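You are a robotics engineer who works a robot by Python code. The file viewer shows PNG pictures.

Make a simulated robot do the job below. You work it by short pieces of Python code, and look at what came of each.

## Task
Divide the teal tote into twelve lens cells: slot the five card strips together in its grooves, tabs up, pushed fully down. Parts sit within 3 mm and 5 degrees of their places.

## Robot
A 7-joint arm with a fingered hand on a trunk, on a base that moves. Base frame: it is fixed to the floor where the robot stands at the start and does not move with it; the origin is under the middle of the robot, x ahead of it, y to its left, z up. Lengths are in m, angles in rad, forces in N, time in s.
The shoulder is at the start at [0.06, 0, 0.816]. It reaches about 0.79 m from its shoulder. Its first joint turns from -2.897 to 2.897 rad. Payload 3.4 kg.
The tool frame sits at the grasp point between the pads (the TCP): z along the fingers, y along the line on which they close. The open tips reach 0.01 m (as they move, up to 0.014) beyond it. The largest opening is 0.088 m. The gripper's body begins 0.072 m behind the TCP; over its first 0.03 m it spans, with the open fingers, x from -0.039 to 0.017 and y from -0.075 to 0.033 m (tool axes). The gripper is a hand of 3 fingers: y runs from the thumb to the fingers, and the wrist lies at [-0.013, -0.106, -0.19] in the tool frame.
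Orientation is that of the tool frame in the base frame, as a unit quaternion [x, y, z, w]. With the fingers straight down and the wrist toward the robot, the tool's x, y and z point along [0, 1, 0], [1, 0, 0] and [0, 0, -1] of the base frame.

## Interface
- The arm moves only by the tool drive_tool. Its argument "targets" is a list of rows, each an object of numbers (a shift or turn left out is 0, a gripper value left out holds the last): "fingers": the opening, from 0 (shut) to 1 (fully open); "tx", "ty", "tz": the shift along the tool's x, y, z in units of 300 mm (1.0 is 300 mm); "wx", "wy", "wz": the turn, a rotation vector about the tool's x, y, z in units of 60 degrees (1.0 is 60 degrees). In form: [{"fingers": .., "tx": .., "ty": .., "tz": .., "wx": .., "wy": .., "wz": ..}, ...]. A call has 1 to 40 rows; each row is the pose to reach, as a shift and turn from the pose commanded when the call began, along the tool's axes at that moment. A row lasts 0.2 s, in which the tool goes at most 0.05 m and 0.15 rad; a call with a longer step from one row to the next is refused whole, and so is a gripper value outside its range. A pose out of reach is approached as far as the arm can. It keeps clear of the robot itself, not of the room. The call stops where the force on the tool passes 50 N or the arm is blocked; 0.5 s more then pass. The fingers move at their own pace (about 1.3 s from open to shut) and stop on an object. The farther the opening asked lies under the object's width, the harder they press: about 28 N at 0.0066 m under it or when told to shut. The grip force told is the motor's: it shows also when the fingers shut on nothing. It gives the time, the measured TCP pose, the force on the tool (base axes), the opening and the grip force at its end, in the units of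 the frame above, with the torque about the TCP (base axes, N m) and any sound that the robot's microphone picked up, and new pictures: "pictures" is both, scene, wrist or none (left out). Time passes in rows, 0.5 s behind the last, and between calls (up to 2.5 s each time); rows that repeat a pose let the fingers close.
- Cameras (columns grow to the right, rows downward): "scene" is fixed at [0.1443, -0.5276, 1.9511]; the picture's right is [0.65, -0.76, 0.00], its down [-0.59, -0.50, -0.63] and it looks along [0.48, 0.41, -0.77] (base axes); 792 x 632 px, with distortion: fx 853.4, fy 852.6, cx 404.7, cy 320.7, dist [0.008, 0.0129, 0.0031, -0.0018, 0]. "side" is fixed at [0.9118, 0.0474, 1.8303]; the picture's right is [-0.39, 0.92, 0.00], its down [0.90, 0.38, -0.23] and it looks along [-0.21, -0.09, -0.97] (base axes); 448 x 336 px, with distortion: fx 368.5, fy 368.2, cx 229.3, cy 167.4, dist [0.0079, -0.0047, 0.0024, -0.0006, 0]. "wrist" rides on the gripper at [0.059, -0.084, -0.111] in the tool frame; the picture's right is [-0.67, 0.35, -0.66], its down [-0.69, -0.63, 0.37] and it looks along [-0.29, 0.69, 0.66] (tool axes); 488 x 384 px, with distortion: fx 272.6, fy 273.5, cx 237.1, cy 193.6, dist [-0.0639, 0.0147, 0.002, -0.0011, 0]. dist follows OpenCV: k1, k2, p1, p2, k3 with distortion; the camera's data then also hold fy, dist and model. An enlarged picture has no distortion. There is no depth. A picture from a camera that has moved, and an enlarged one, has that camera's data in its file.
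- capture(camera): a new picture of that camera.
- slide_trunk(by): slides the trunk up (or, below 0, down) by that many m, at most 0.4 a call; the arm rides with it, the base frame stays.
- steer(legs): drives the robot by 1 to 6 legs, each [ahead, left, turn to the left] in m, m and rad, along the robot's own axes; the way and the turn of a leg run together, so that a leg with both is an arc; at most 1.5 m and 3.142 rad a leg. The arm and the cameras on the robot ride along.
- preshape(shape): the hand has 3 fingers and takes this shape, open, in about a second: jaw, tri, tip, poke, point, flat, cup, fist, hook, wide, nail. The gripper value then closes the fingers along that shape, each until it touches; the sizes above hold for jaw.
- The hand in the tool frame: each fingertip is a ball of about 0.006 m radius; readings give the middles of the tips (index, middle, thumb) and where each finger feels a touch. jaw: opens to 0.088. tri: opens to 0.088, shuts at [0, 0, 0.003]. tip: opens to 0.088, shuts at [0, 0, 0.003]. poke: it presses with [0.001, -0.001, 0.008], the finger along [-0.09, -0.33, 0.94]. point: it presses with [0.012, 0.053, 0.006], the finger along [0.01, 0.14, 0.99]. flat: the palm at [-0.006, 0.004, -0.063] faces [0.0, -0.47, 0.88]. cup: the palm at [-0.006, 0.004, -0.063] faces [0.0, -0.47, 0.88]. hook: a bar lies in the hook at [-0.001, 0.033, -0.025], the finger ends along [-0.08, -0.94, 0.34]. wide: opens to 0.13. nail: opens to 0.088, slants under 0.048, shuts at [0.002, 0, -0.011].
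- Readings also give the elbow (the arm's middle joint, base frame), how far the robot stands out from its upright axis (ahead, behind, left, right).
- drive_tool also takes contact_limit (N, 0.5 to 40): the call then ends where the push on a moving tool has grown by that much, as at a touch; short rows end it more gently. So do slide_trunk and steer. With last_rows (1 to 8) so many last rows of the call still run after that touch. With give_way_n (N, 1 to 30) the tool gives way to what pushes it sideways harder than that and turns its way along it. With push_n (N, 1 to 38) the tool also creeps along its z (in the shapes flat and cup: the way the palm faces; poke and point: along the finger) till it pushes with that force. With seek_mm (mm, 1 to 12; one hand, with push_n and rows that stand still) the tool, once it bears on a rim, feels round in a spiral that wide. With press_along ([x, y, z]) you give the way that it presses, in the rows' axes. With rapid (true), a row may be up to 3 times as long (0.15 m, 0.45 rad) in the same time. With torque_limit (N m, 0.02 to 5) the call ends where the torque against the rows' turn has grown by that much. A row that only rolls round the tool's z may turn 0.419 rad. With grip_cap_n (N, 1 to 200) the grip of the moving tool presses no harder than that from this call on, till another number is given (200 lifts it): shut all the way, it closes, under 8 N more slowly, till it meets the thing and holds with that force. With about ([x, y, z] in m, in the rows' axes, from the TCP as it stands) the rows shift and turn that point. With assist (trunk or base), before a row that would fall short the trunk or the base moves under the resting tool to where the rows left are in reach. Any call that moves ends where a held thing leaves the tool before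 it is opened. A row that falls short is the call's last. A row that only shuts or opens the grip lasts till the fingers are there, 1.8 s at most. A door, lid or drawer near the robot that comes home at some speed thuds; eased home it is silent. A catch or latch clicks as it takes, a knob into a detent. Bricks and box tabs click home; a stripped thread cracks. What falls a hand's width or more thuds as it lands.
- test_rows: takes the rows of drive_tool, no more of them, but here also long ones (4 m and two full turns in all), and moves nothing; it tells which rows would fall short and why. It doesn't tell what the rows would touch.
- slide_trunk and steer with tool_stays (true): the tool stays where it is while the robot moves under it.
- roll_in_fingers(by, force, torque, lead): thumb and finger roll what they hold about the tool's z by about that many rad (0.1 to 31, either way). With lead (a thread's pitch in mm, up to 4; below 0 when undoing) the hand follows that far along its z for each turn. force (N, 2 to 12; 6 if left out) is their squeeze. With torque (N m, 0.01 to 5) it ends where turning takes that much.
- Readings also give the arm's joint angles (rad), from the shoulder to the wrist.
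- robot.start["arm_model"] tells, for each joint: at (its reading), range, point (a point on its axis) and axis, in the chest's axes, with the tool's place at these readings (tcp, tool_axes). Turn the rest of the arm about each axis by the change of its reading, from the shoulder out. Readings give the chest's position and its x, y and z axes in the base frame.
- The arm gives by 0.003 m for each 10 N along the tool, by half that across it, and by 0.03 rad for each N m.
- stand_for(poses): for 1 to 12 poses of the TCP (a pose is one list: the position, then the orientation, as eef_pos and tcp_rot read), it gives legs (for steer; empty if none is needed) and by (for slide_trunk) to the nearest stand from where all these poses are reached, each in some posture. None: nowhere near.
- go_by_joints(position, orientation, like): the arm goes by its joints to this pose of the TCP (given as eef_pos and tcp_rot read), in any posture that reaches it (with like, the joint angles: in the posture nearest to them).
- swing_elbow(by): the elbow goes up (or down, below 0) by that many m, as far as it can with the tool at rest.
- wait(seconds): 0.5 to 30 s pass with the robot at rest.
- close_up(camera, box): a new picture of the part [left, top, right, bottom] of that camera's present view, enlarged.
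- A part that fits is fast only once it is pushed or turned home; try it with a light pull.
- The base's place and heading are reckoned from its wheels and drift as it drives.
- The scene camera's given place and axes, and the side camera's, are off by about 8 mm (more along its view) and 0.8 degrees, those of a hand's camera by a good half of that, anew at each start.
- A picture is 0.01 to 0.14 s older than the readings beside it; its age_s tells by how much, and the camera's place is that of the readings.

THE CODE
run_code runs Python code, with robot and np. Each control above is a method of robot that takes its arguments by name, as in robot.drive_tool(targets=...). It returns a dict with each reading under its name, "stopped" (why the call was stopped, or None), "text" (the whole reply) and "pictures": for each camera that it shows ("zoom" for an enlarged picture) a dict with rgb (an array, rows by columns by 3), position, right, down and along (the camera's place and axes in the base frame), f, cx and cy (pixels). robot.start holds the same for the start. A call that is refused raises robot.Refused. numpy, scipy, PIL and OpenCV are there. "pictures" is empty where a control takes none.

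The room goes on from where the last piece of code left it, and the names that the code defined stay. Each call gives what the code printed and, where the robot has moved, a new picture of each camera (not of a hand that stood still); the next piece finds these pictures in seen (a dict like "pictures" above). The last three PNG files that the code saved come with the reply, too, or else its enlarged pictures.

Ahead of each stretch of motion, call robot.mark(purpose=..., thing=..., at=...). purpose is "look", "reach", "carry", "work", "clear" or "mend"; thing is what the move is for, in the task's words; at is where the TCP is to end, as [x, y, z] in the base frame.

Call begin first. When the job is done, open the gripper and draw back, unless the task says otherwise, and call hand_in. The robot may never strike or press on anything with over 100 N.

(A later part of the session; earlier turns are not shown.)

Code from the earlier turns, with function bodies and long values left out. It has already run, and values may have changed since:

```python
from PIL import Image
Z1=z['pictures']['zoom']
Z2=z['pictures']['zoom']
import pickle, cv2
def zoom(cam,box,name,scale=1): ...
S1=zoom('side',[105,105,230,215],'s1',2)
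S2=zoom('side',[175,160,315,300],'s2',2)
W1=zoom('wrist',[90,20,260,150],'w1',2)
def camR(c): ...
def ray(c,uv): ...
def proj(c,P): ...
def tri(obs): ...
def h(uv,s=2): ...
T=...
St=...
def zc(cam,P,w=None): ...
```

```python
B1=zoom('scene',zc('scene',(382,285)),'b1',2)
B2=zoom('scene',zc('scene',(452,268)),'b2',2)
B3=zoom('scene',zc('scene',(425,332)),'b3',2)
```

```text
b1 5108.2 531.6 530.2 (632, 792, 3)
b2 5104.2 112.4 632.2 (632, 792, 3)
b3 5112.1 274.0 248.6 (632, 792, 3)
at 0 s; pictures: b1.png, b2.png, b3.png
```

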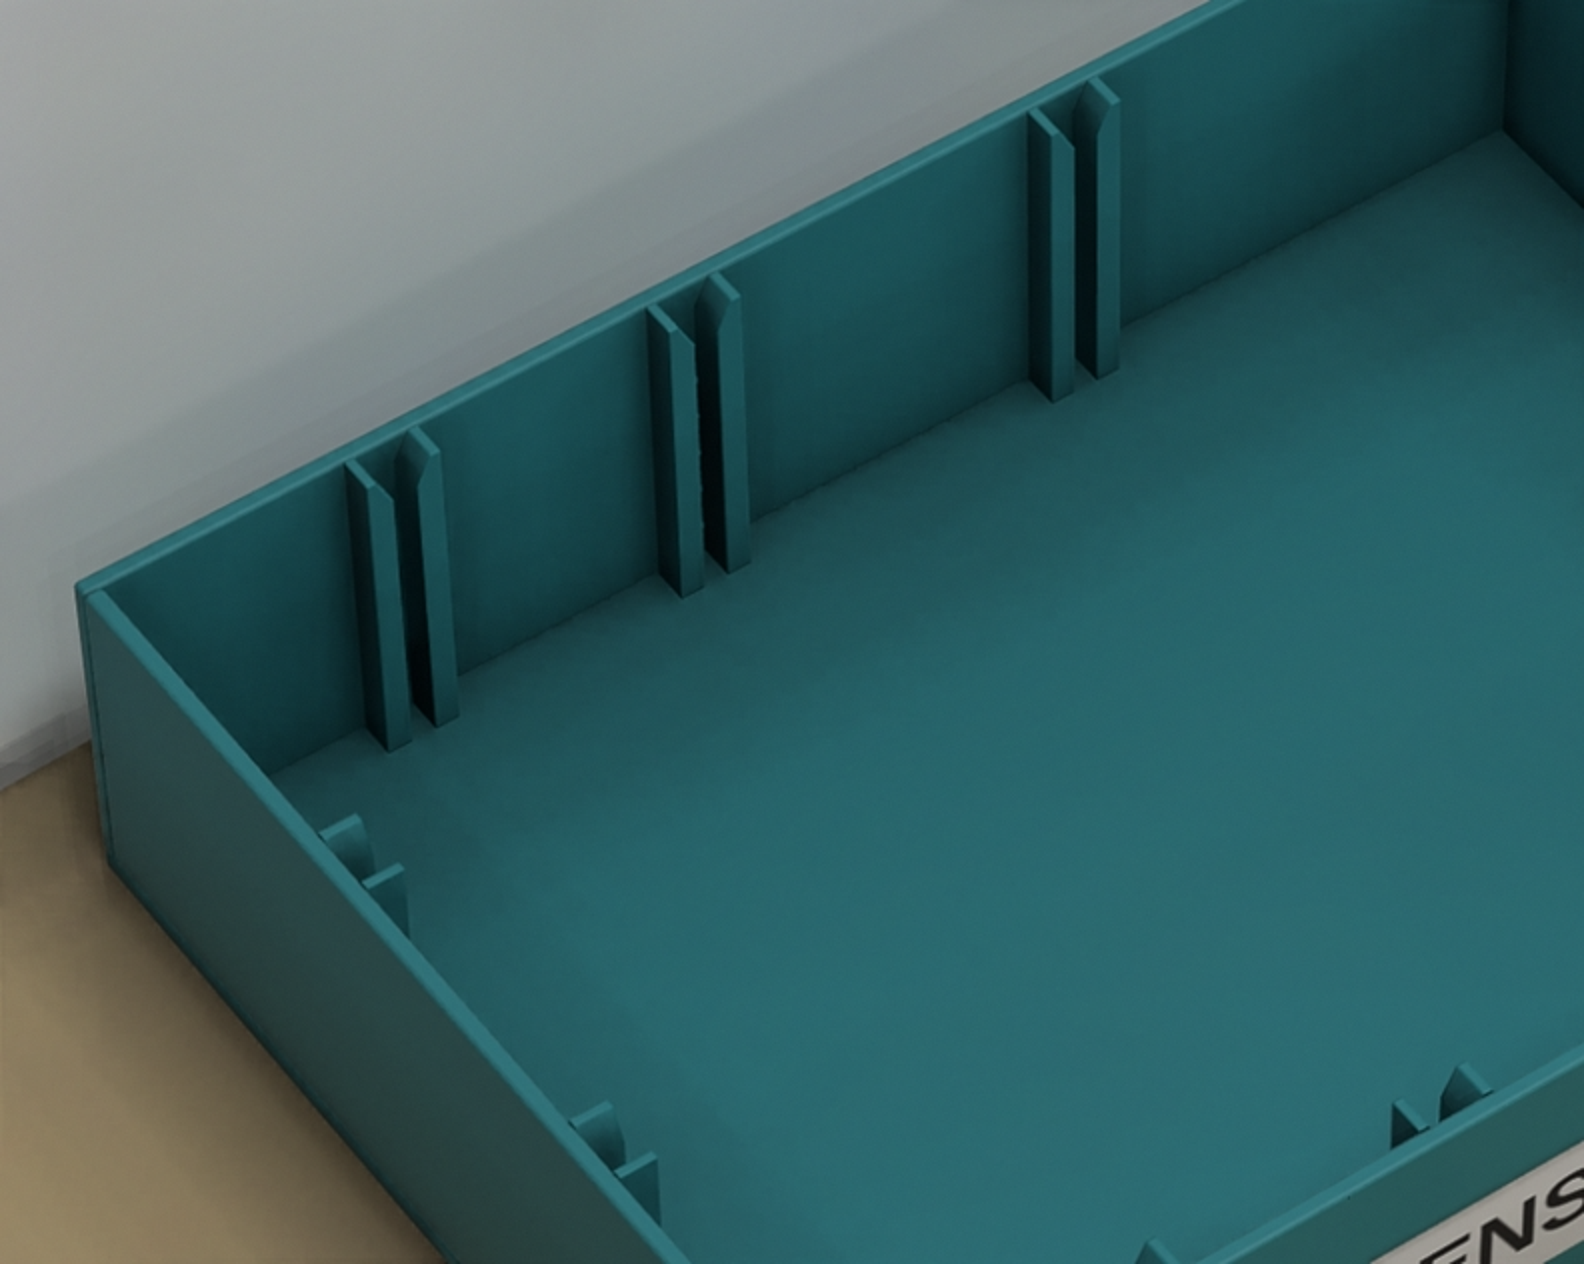

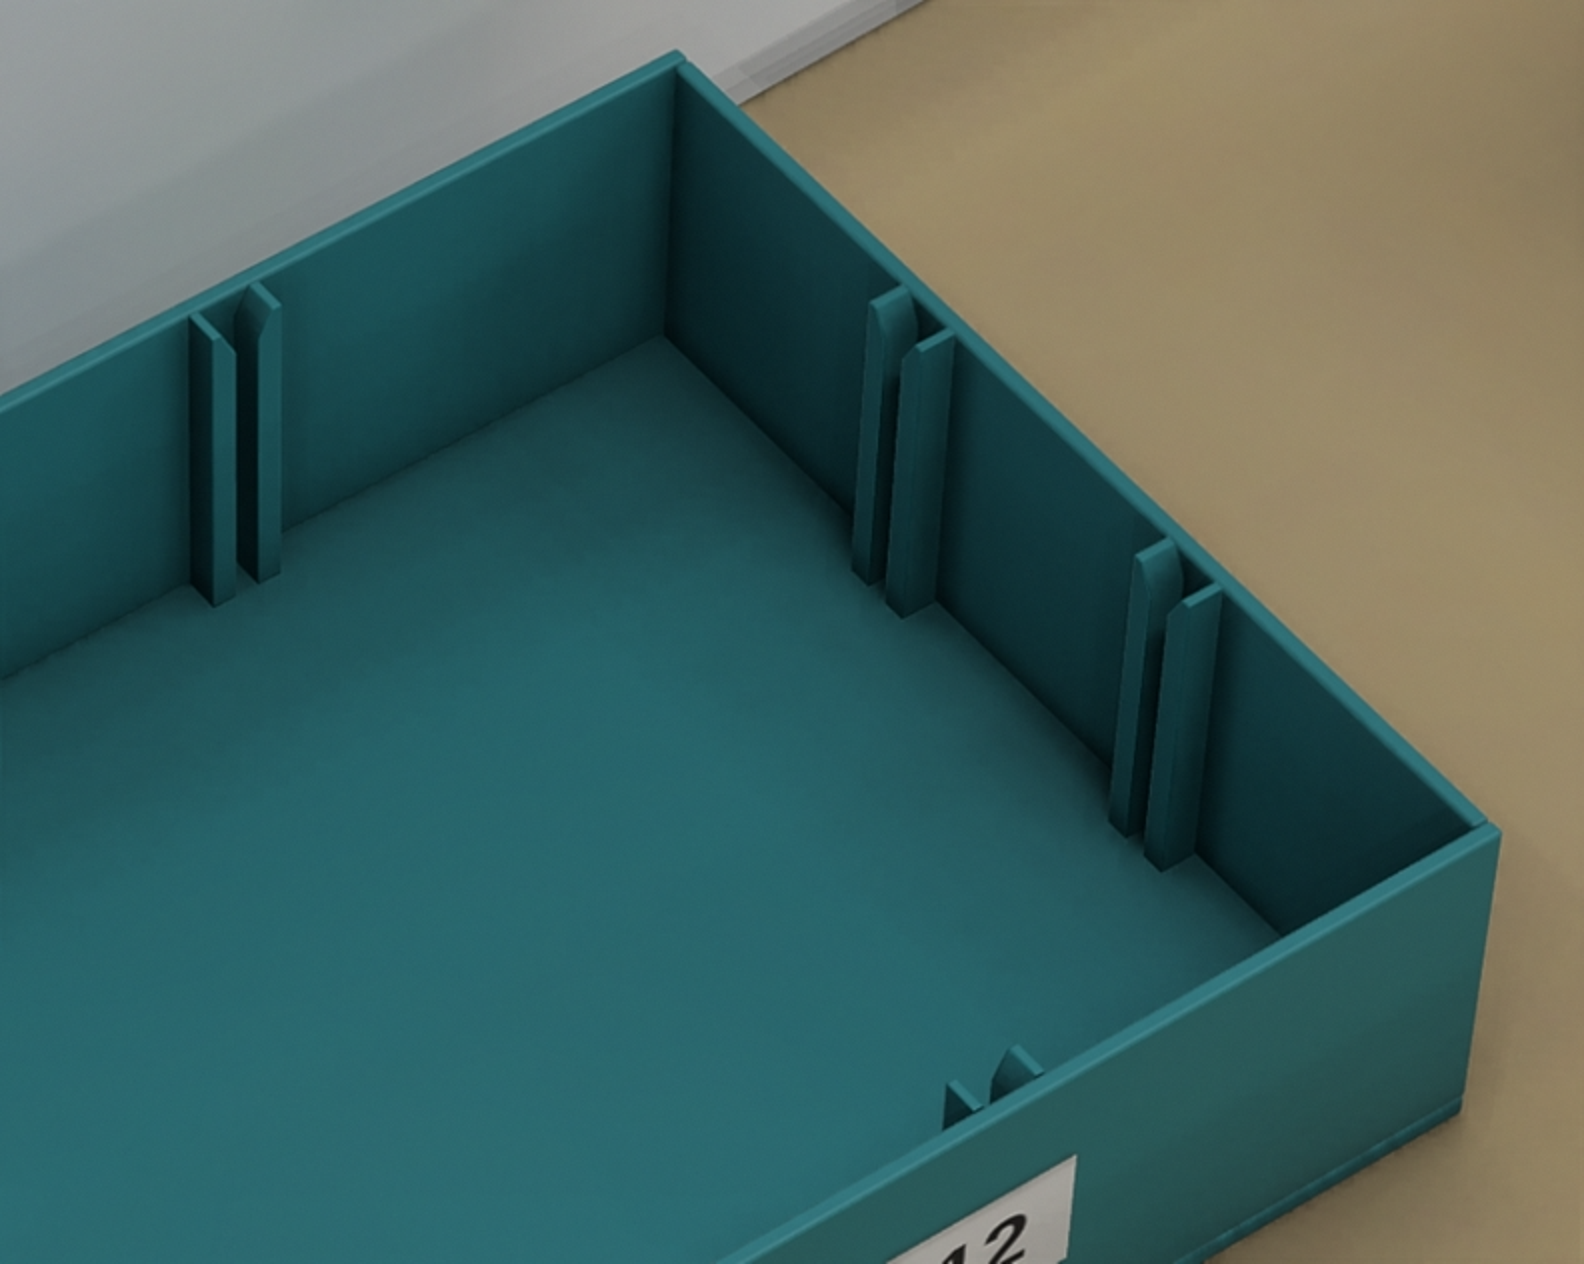

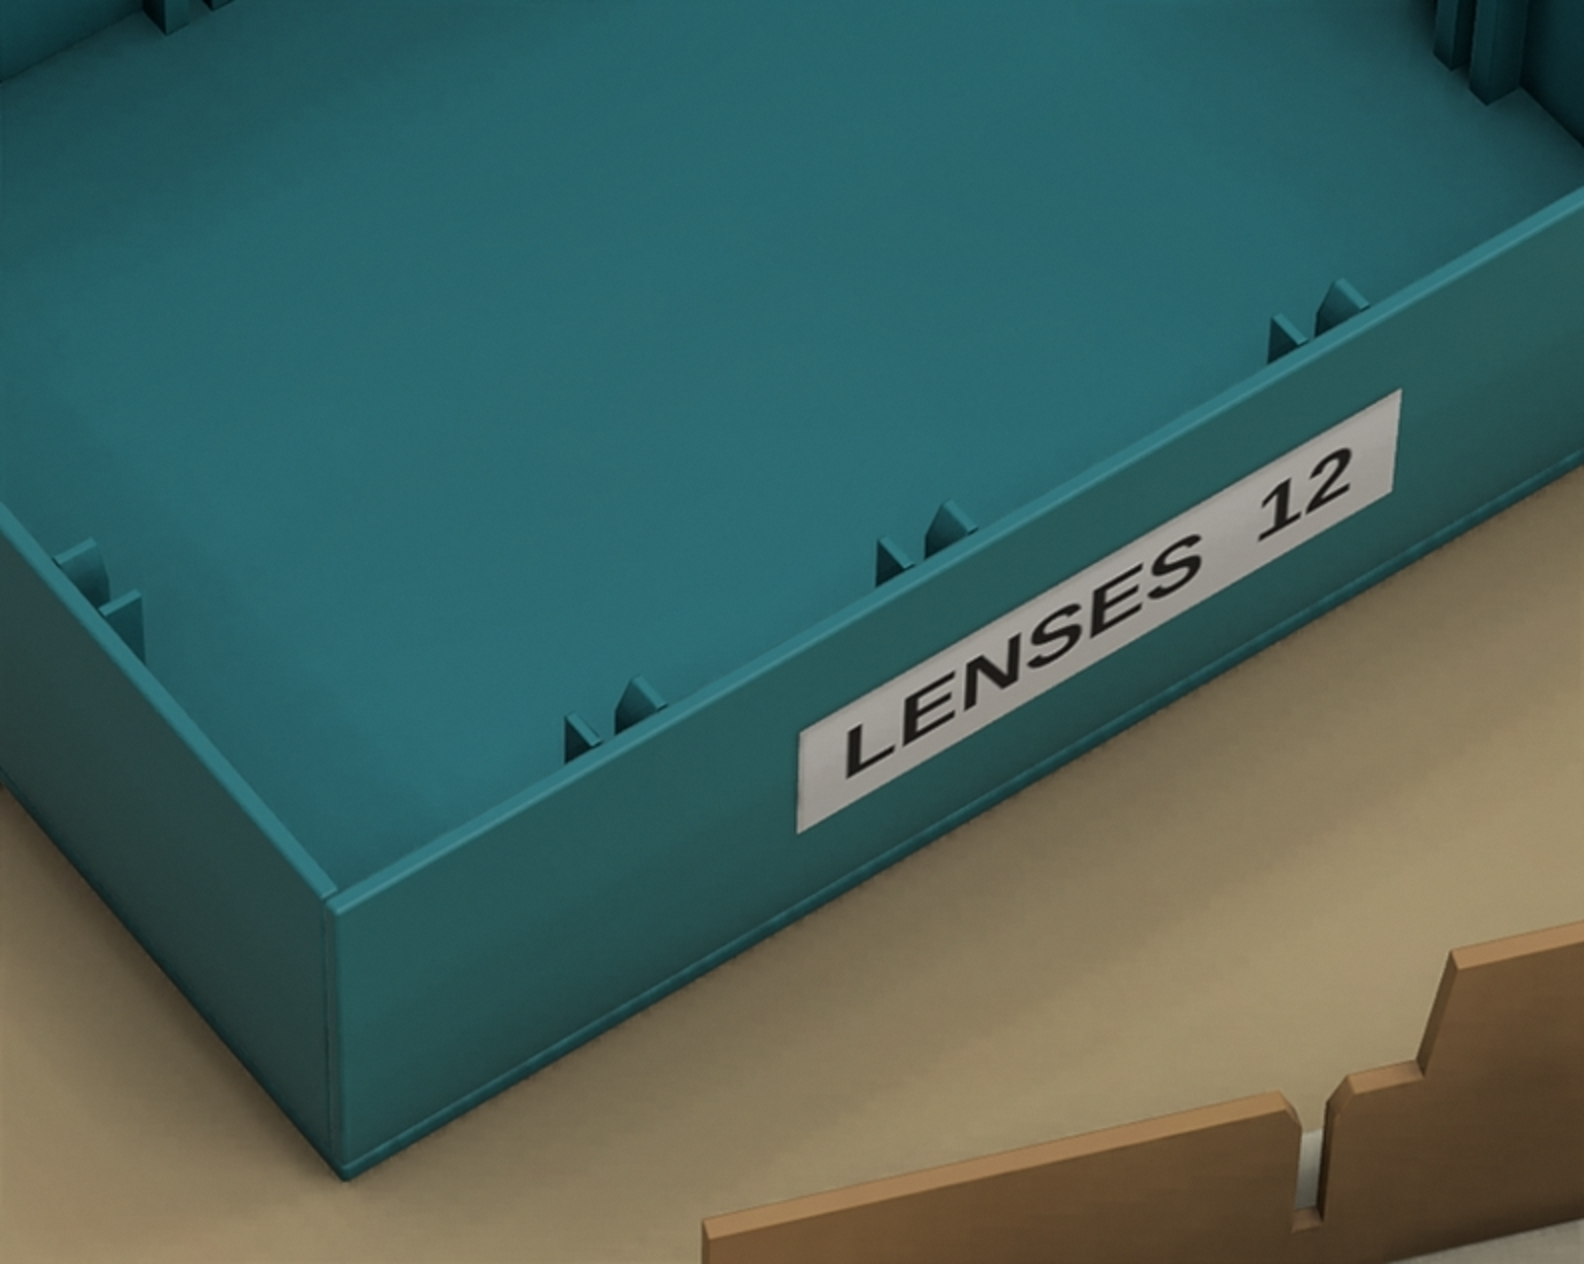

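```python
C1=zoom('side',zc('side',(270,195),5),'c1',3)
C2=zoom('side',zc('side',(222,228),5),'c2',3)
C3=zoom('side',zc('side',(252,264),5),'c3',3)
```

```text
c1 1825.6 22.3 29.9 (333, 448, 3)
c2 1827.8 260.0 -133.9 (333, 448, 3)
c3 1832.3 111.1 -313.0 (333, 448, 3)
at 0 s; pictures: c1.png, c2.png, c3.png
```

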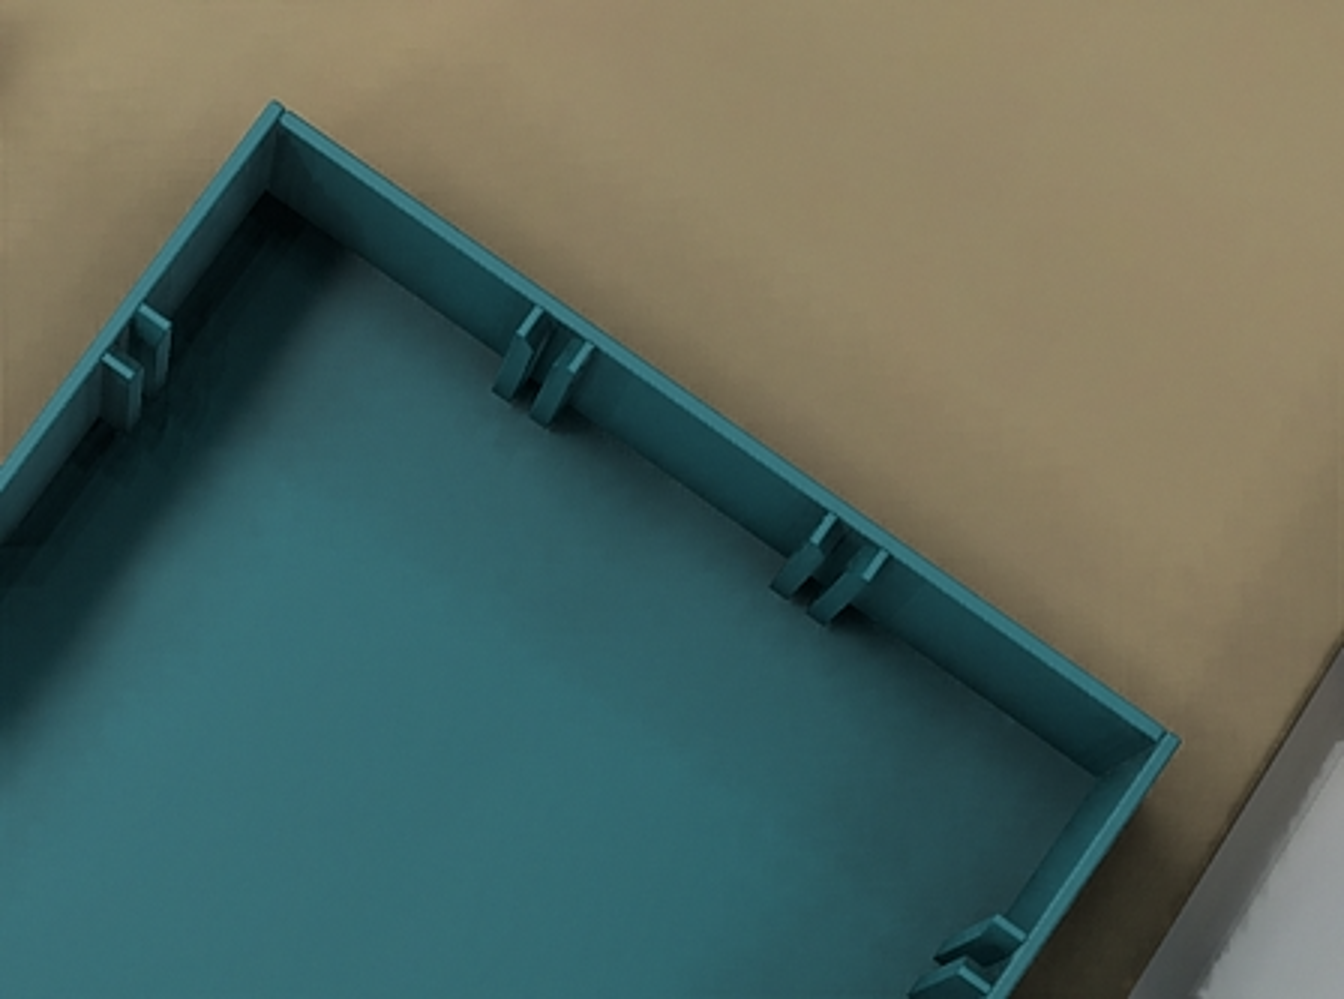

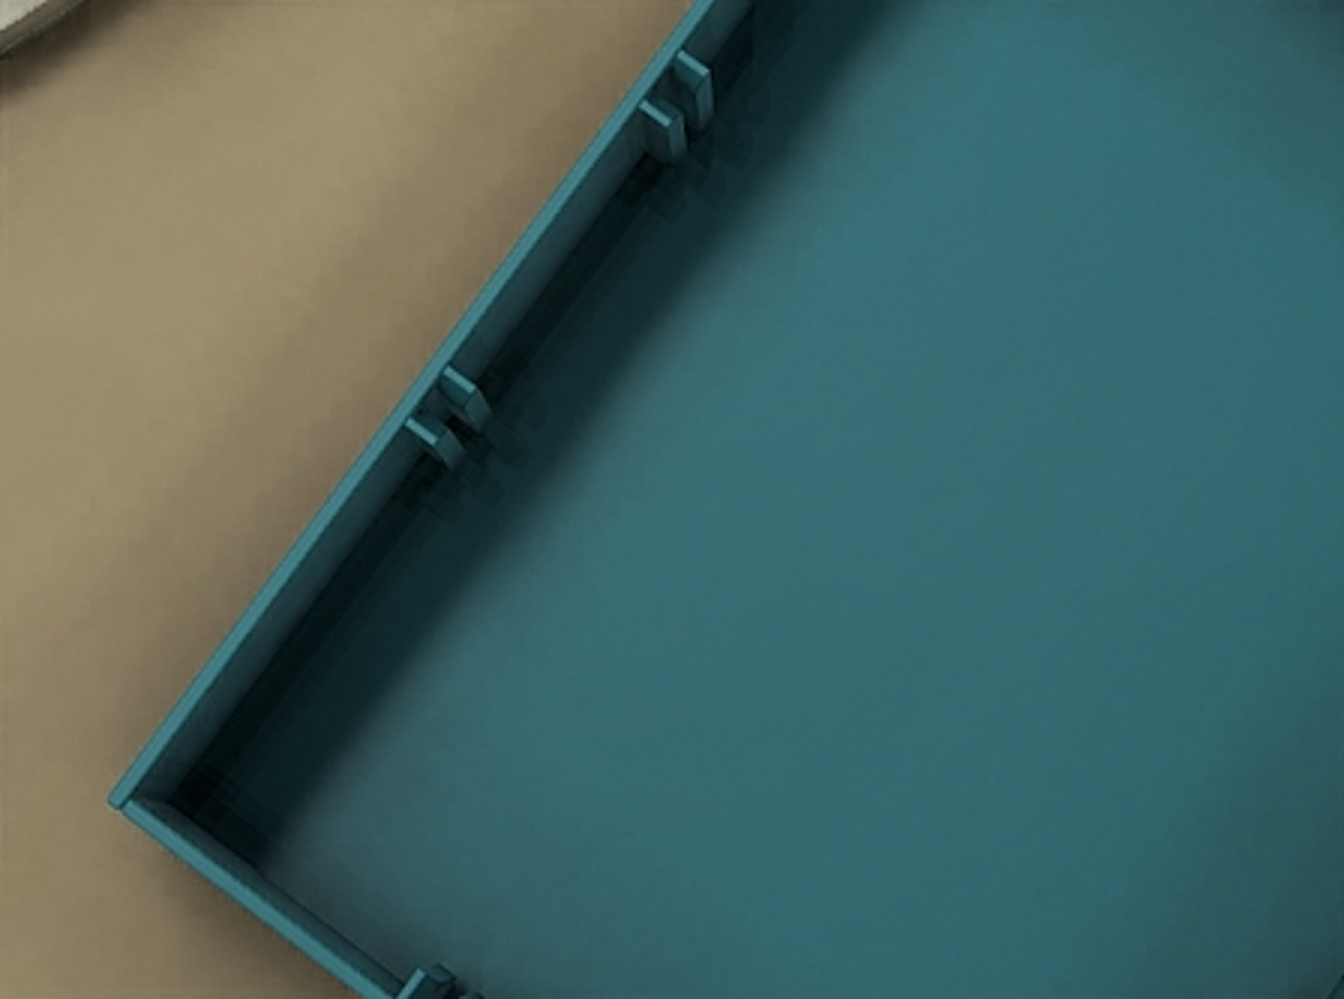

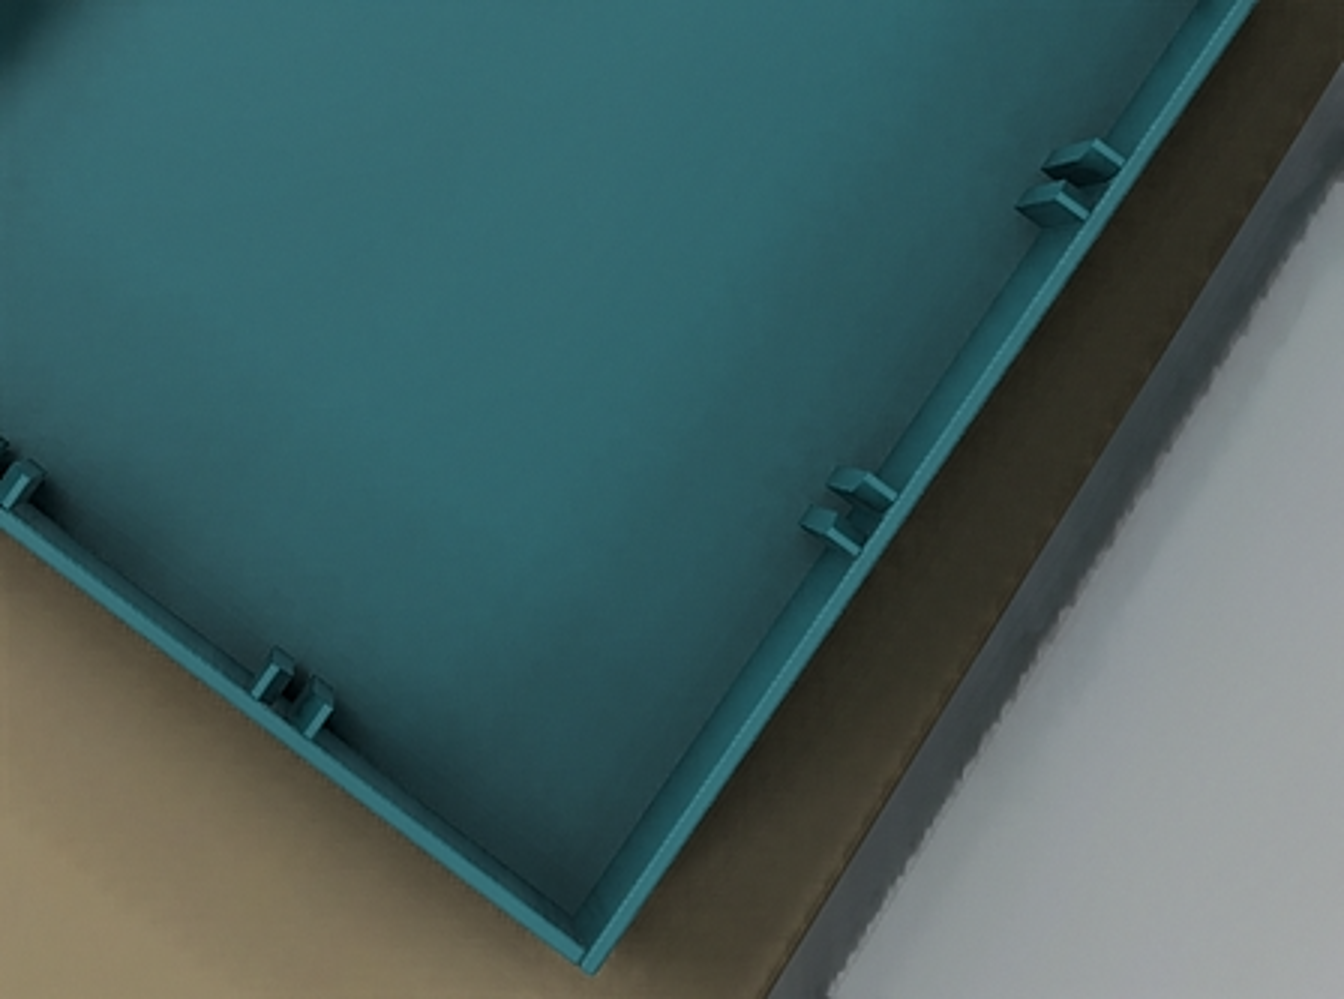

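```python
D1=zoom('side',zc('side',(158,146),5),'d1',3)
D2=zoom('side',zc('side',(180,178),5),'d2',3)
W2=zoom('wrist',[170,130,320,270],'w2',3)
```

```text
d1 1823.4 576.5 272.5 (333, 448, 3)
d2 1823.4 467.7 113.9 (333, 448, 3)
w2 744.8 221.6 175.1 (385, 488, 3)
at 0 s; pictures: d1.png, d2.png, w2.png
```

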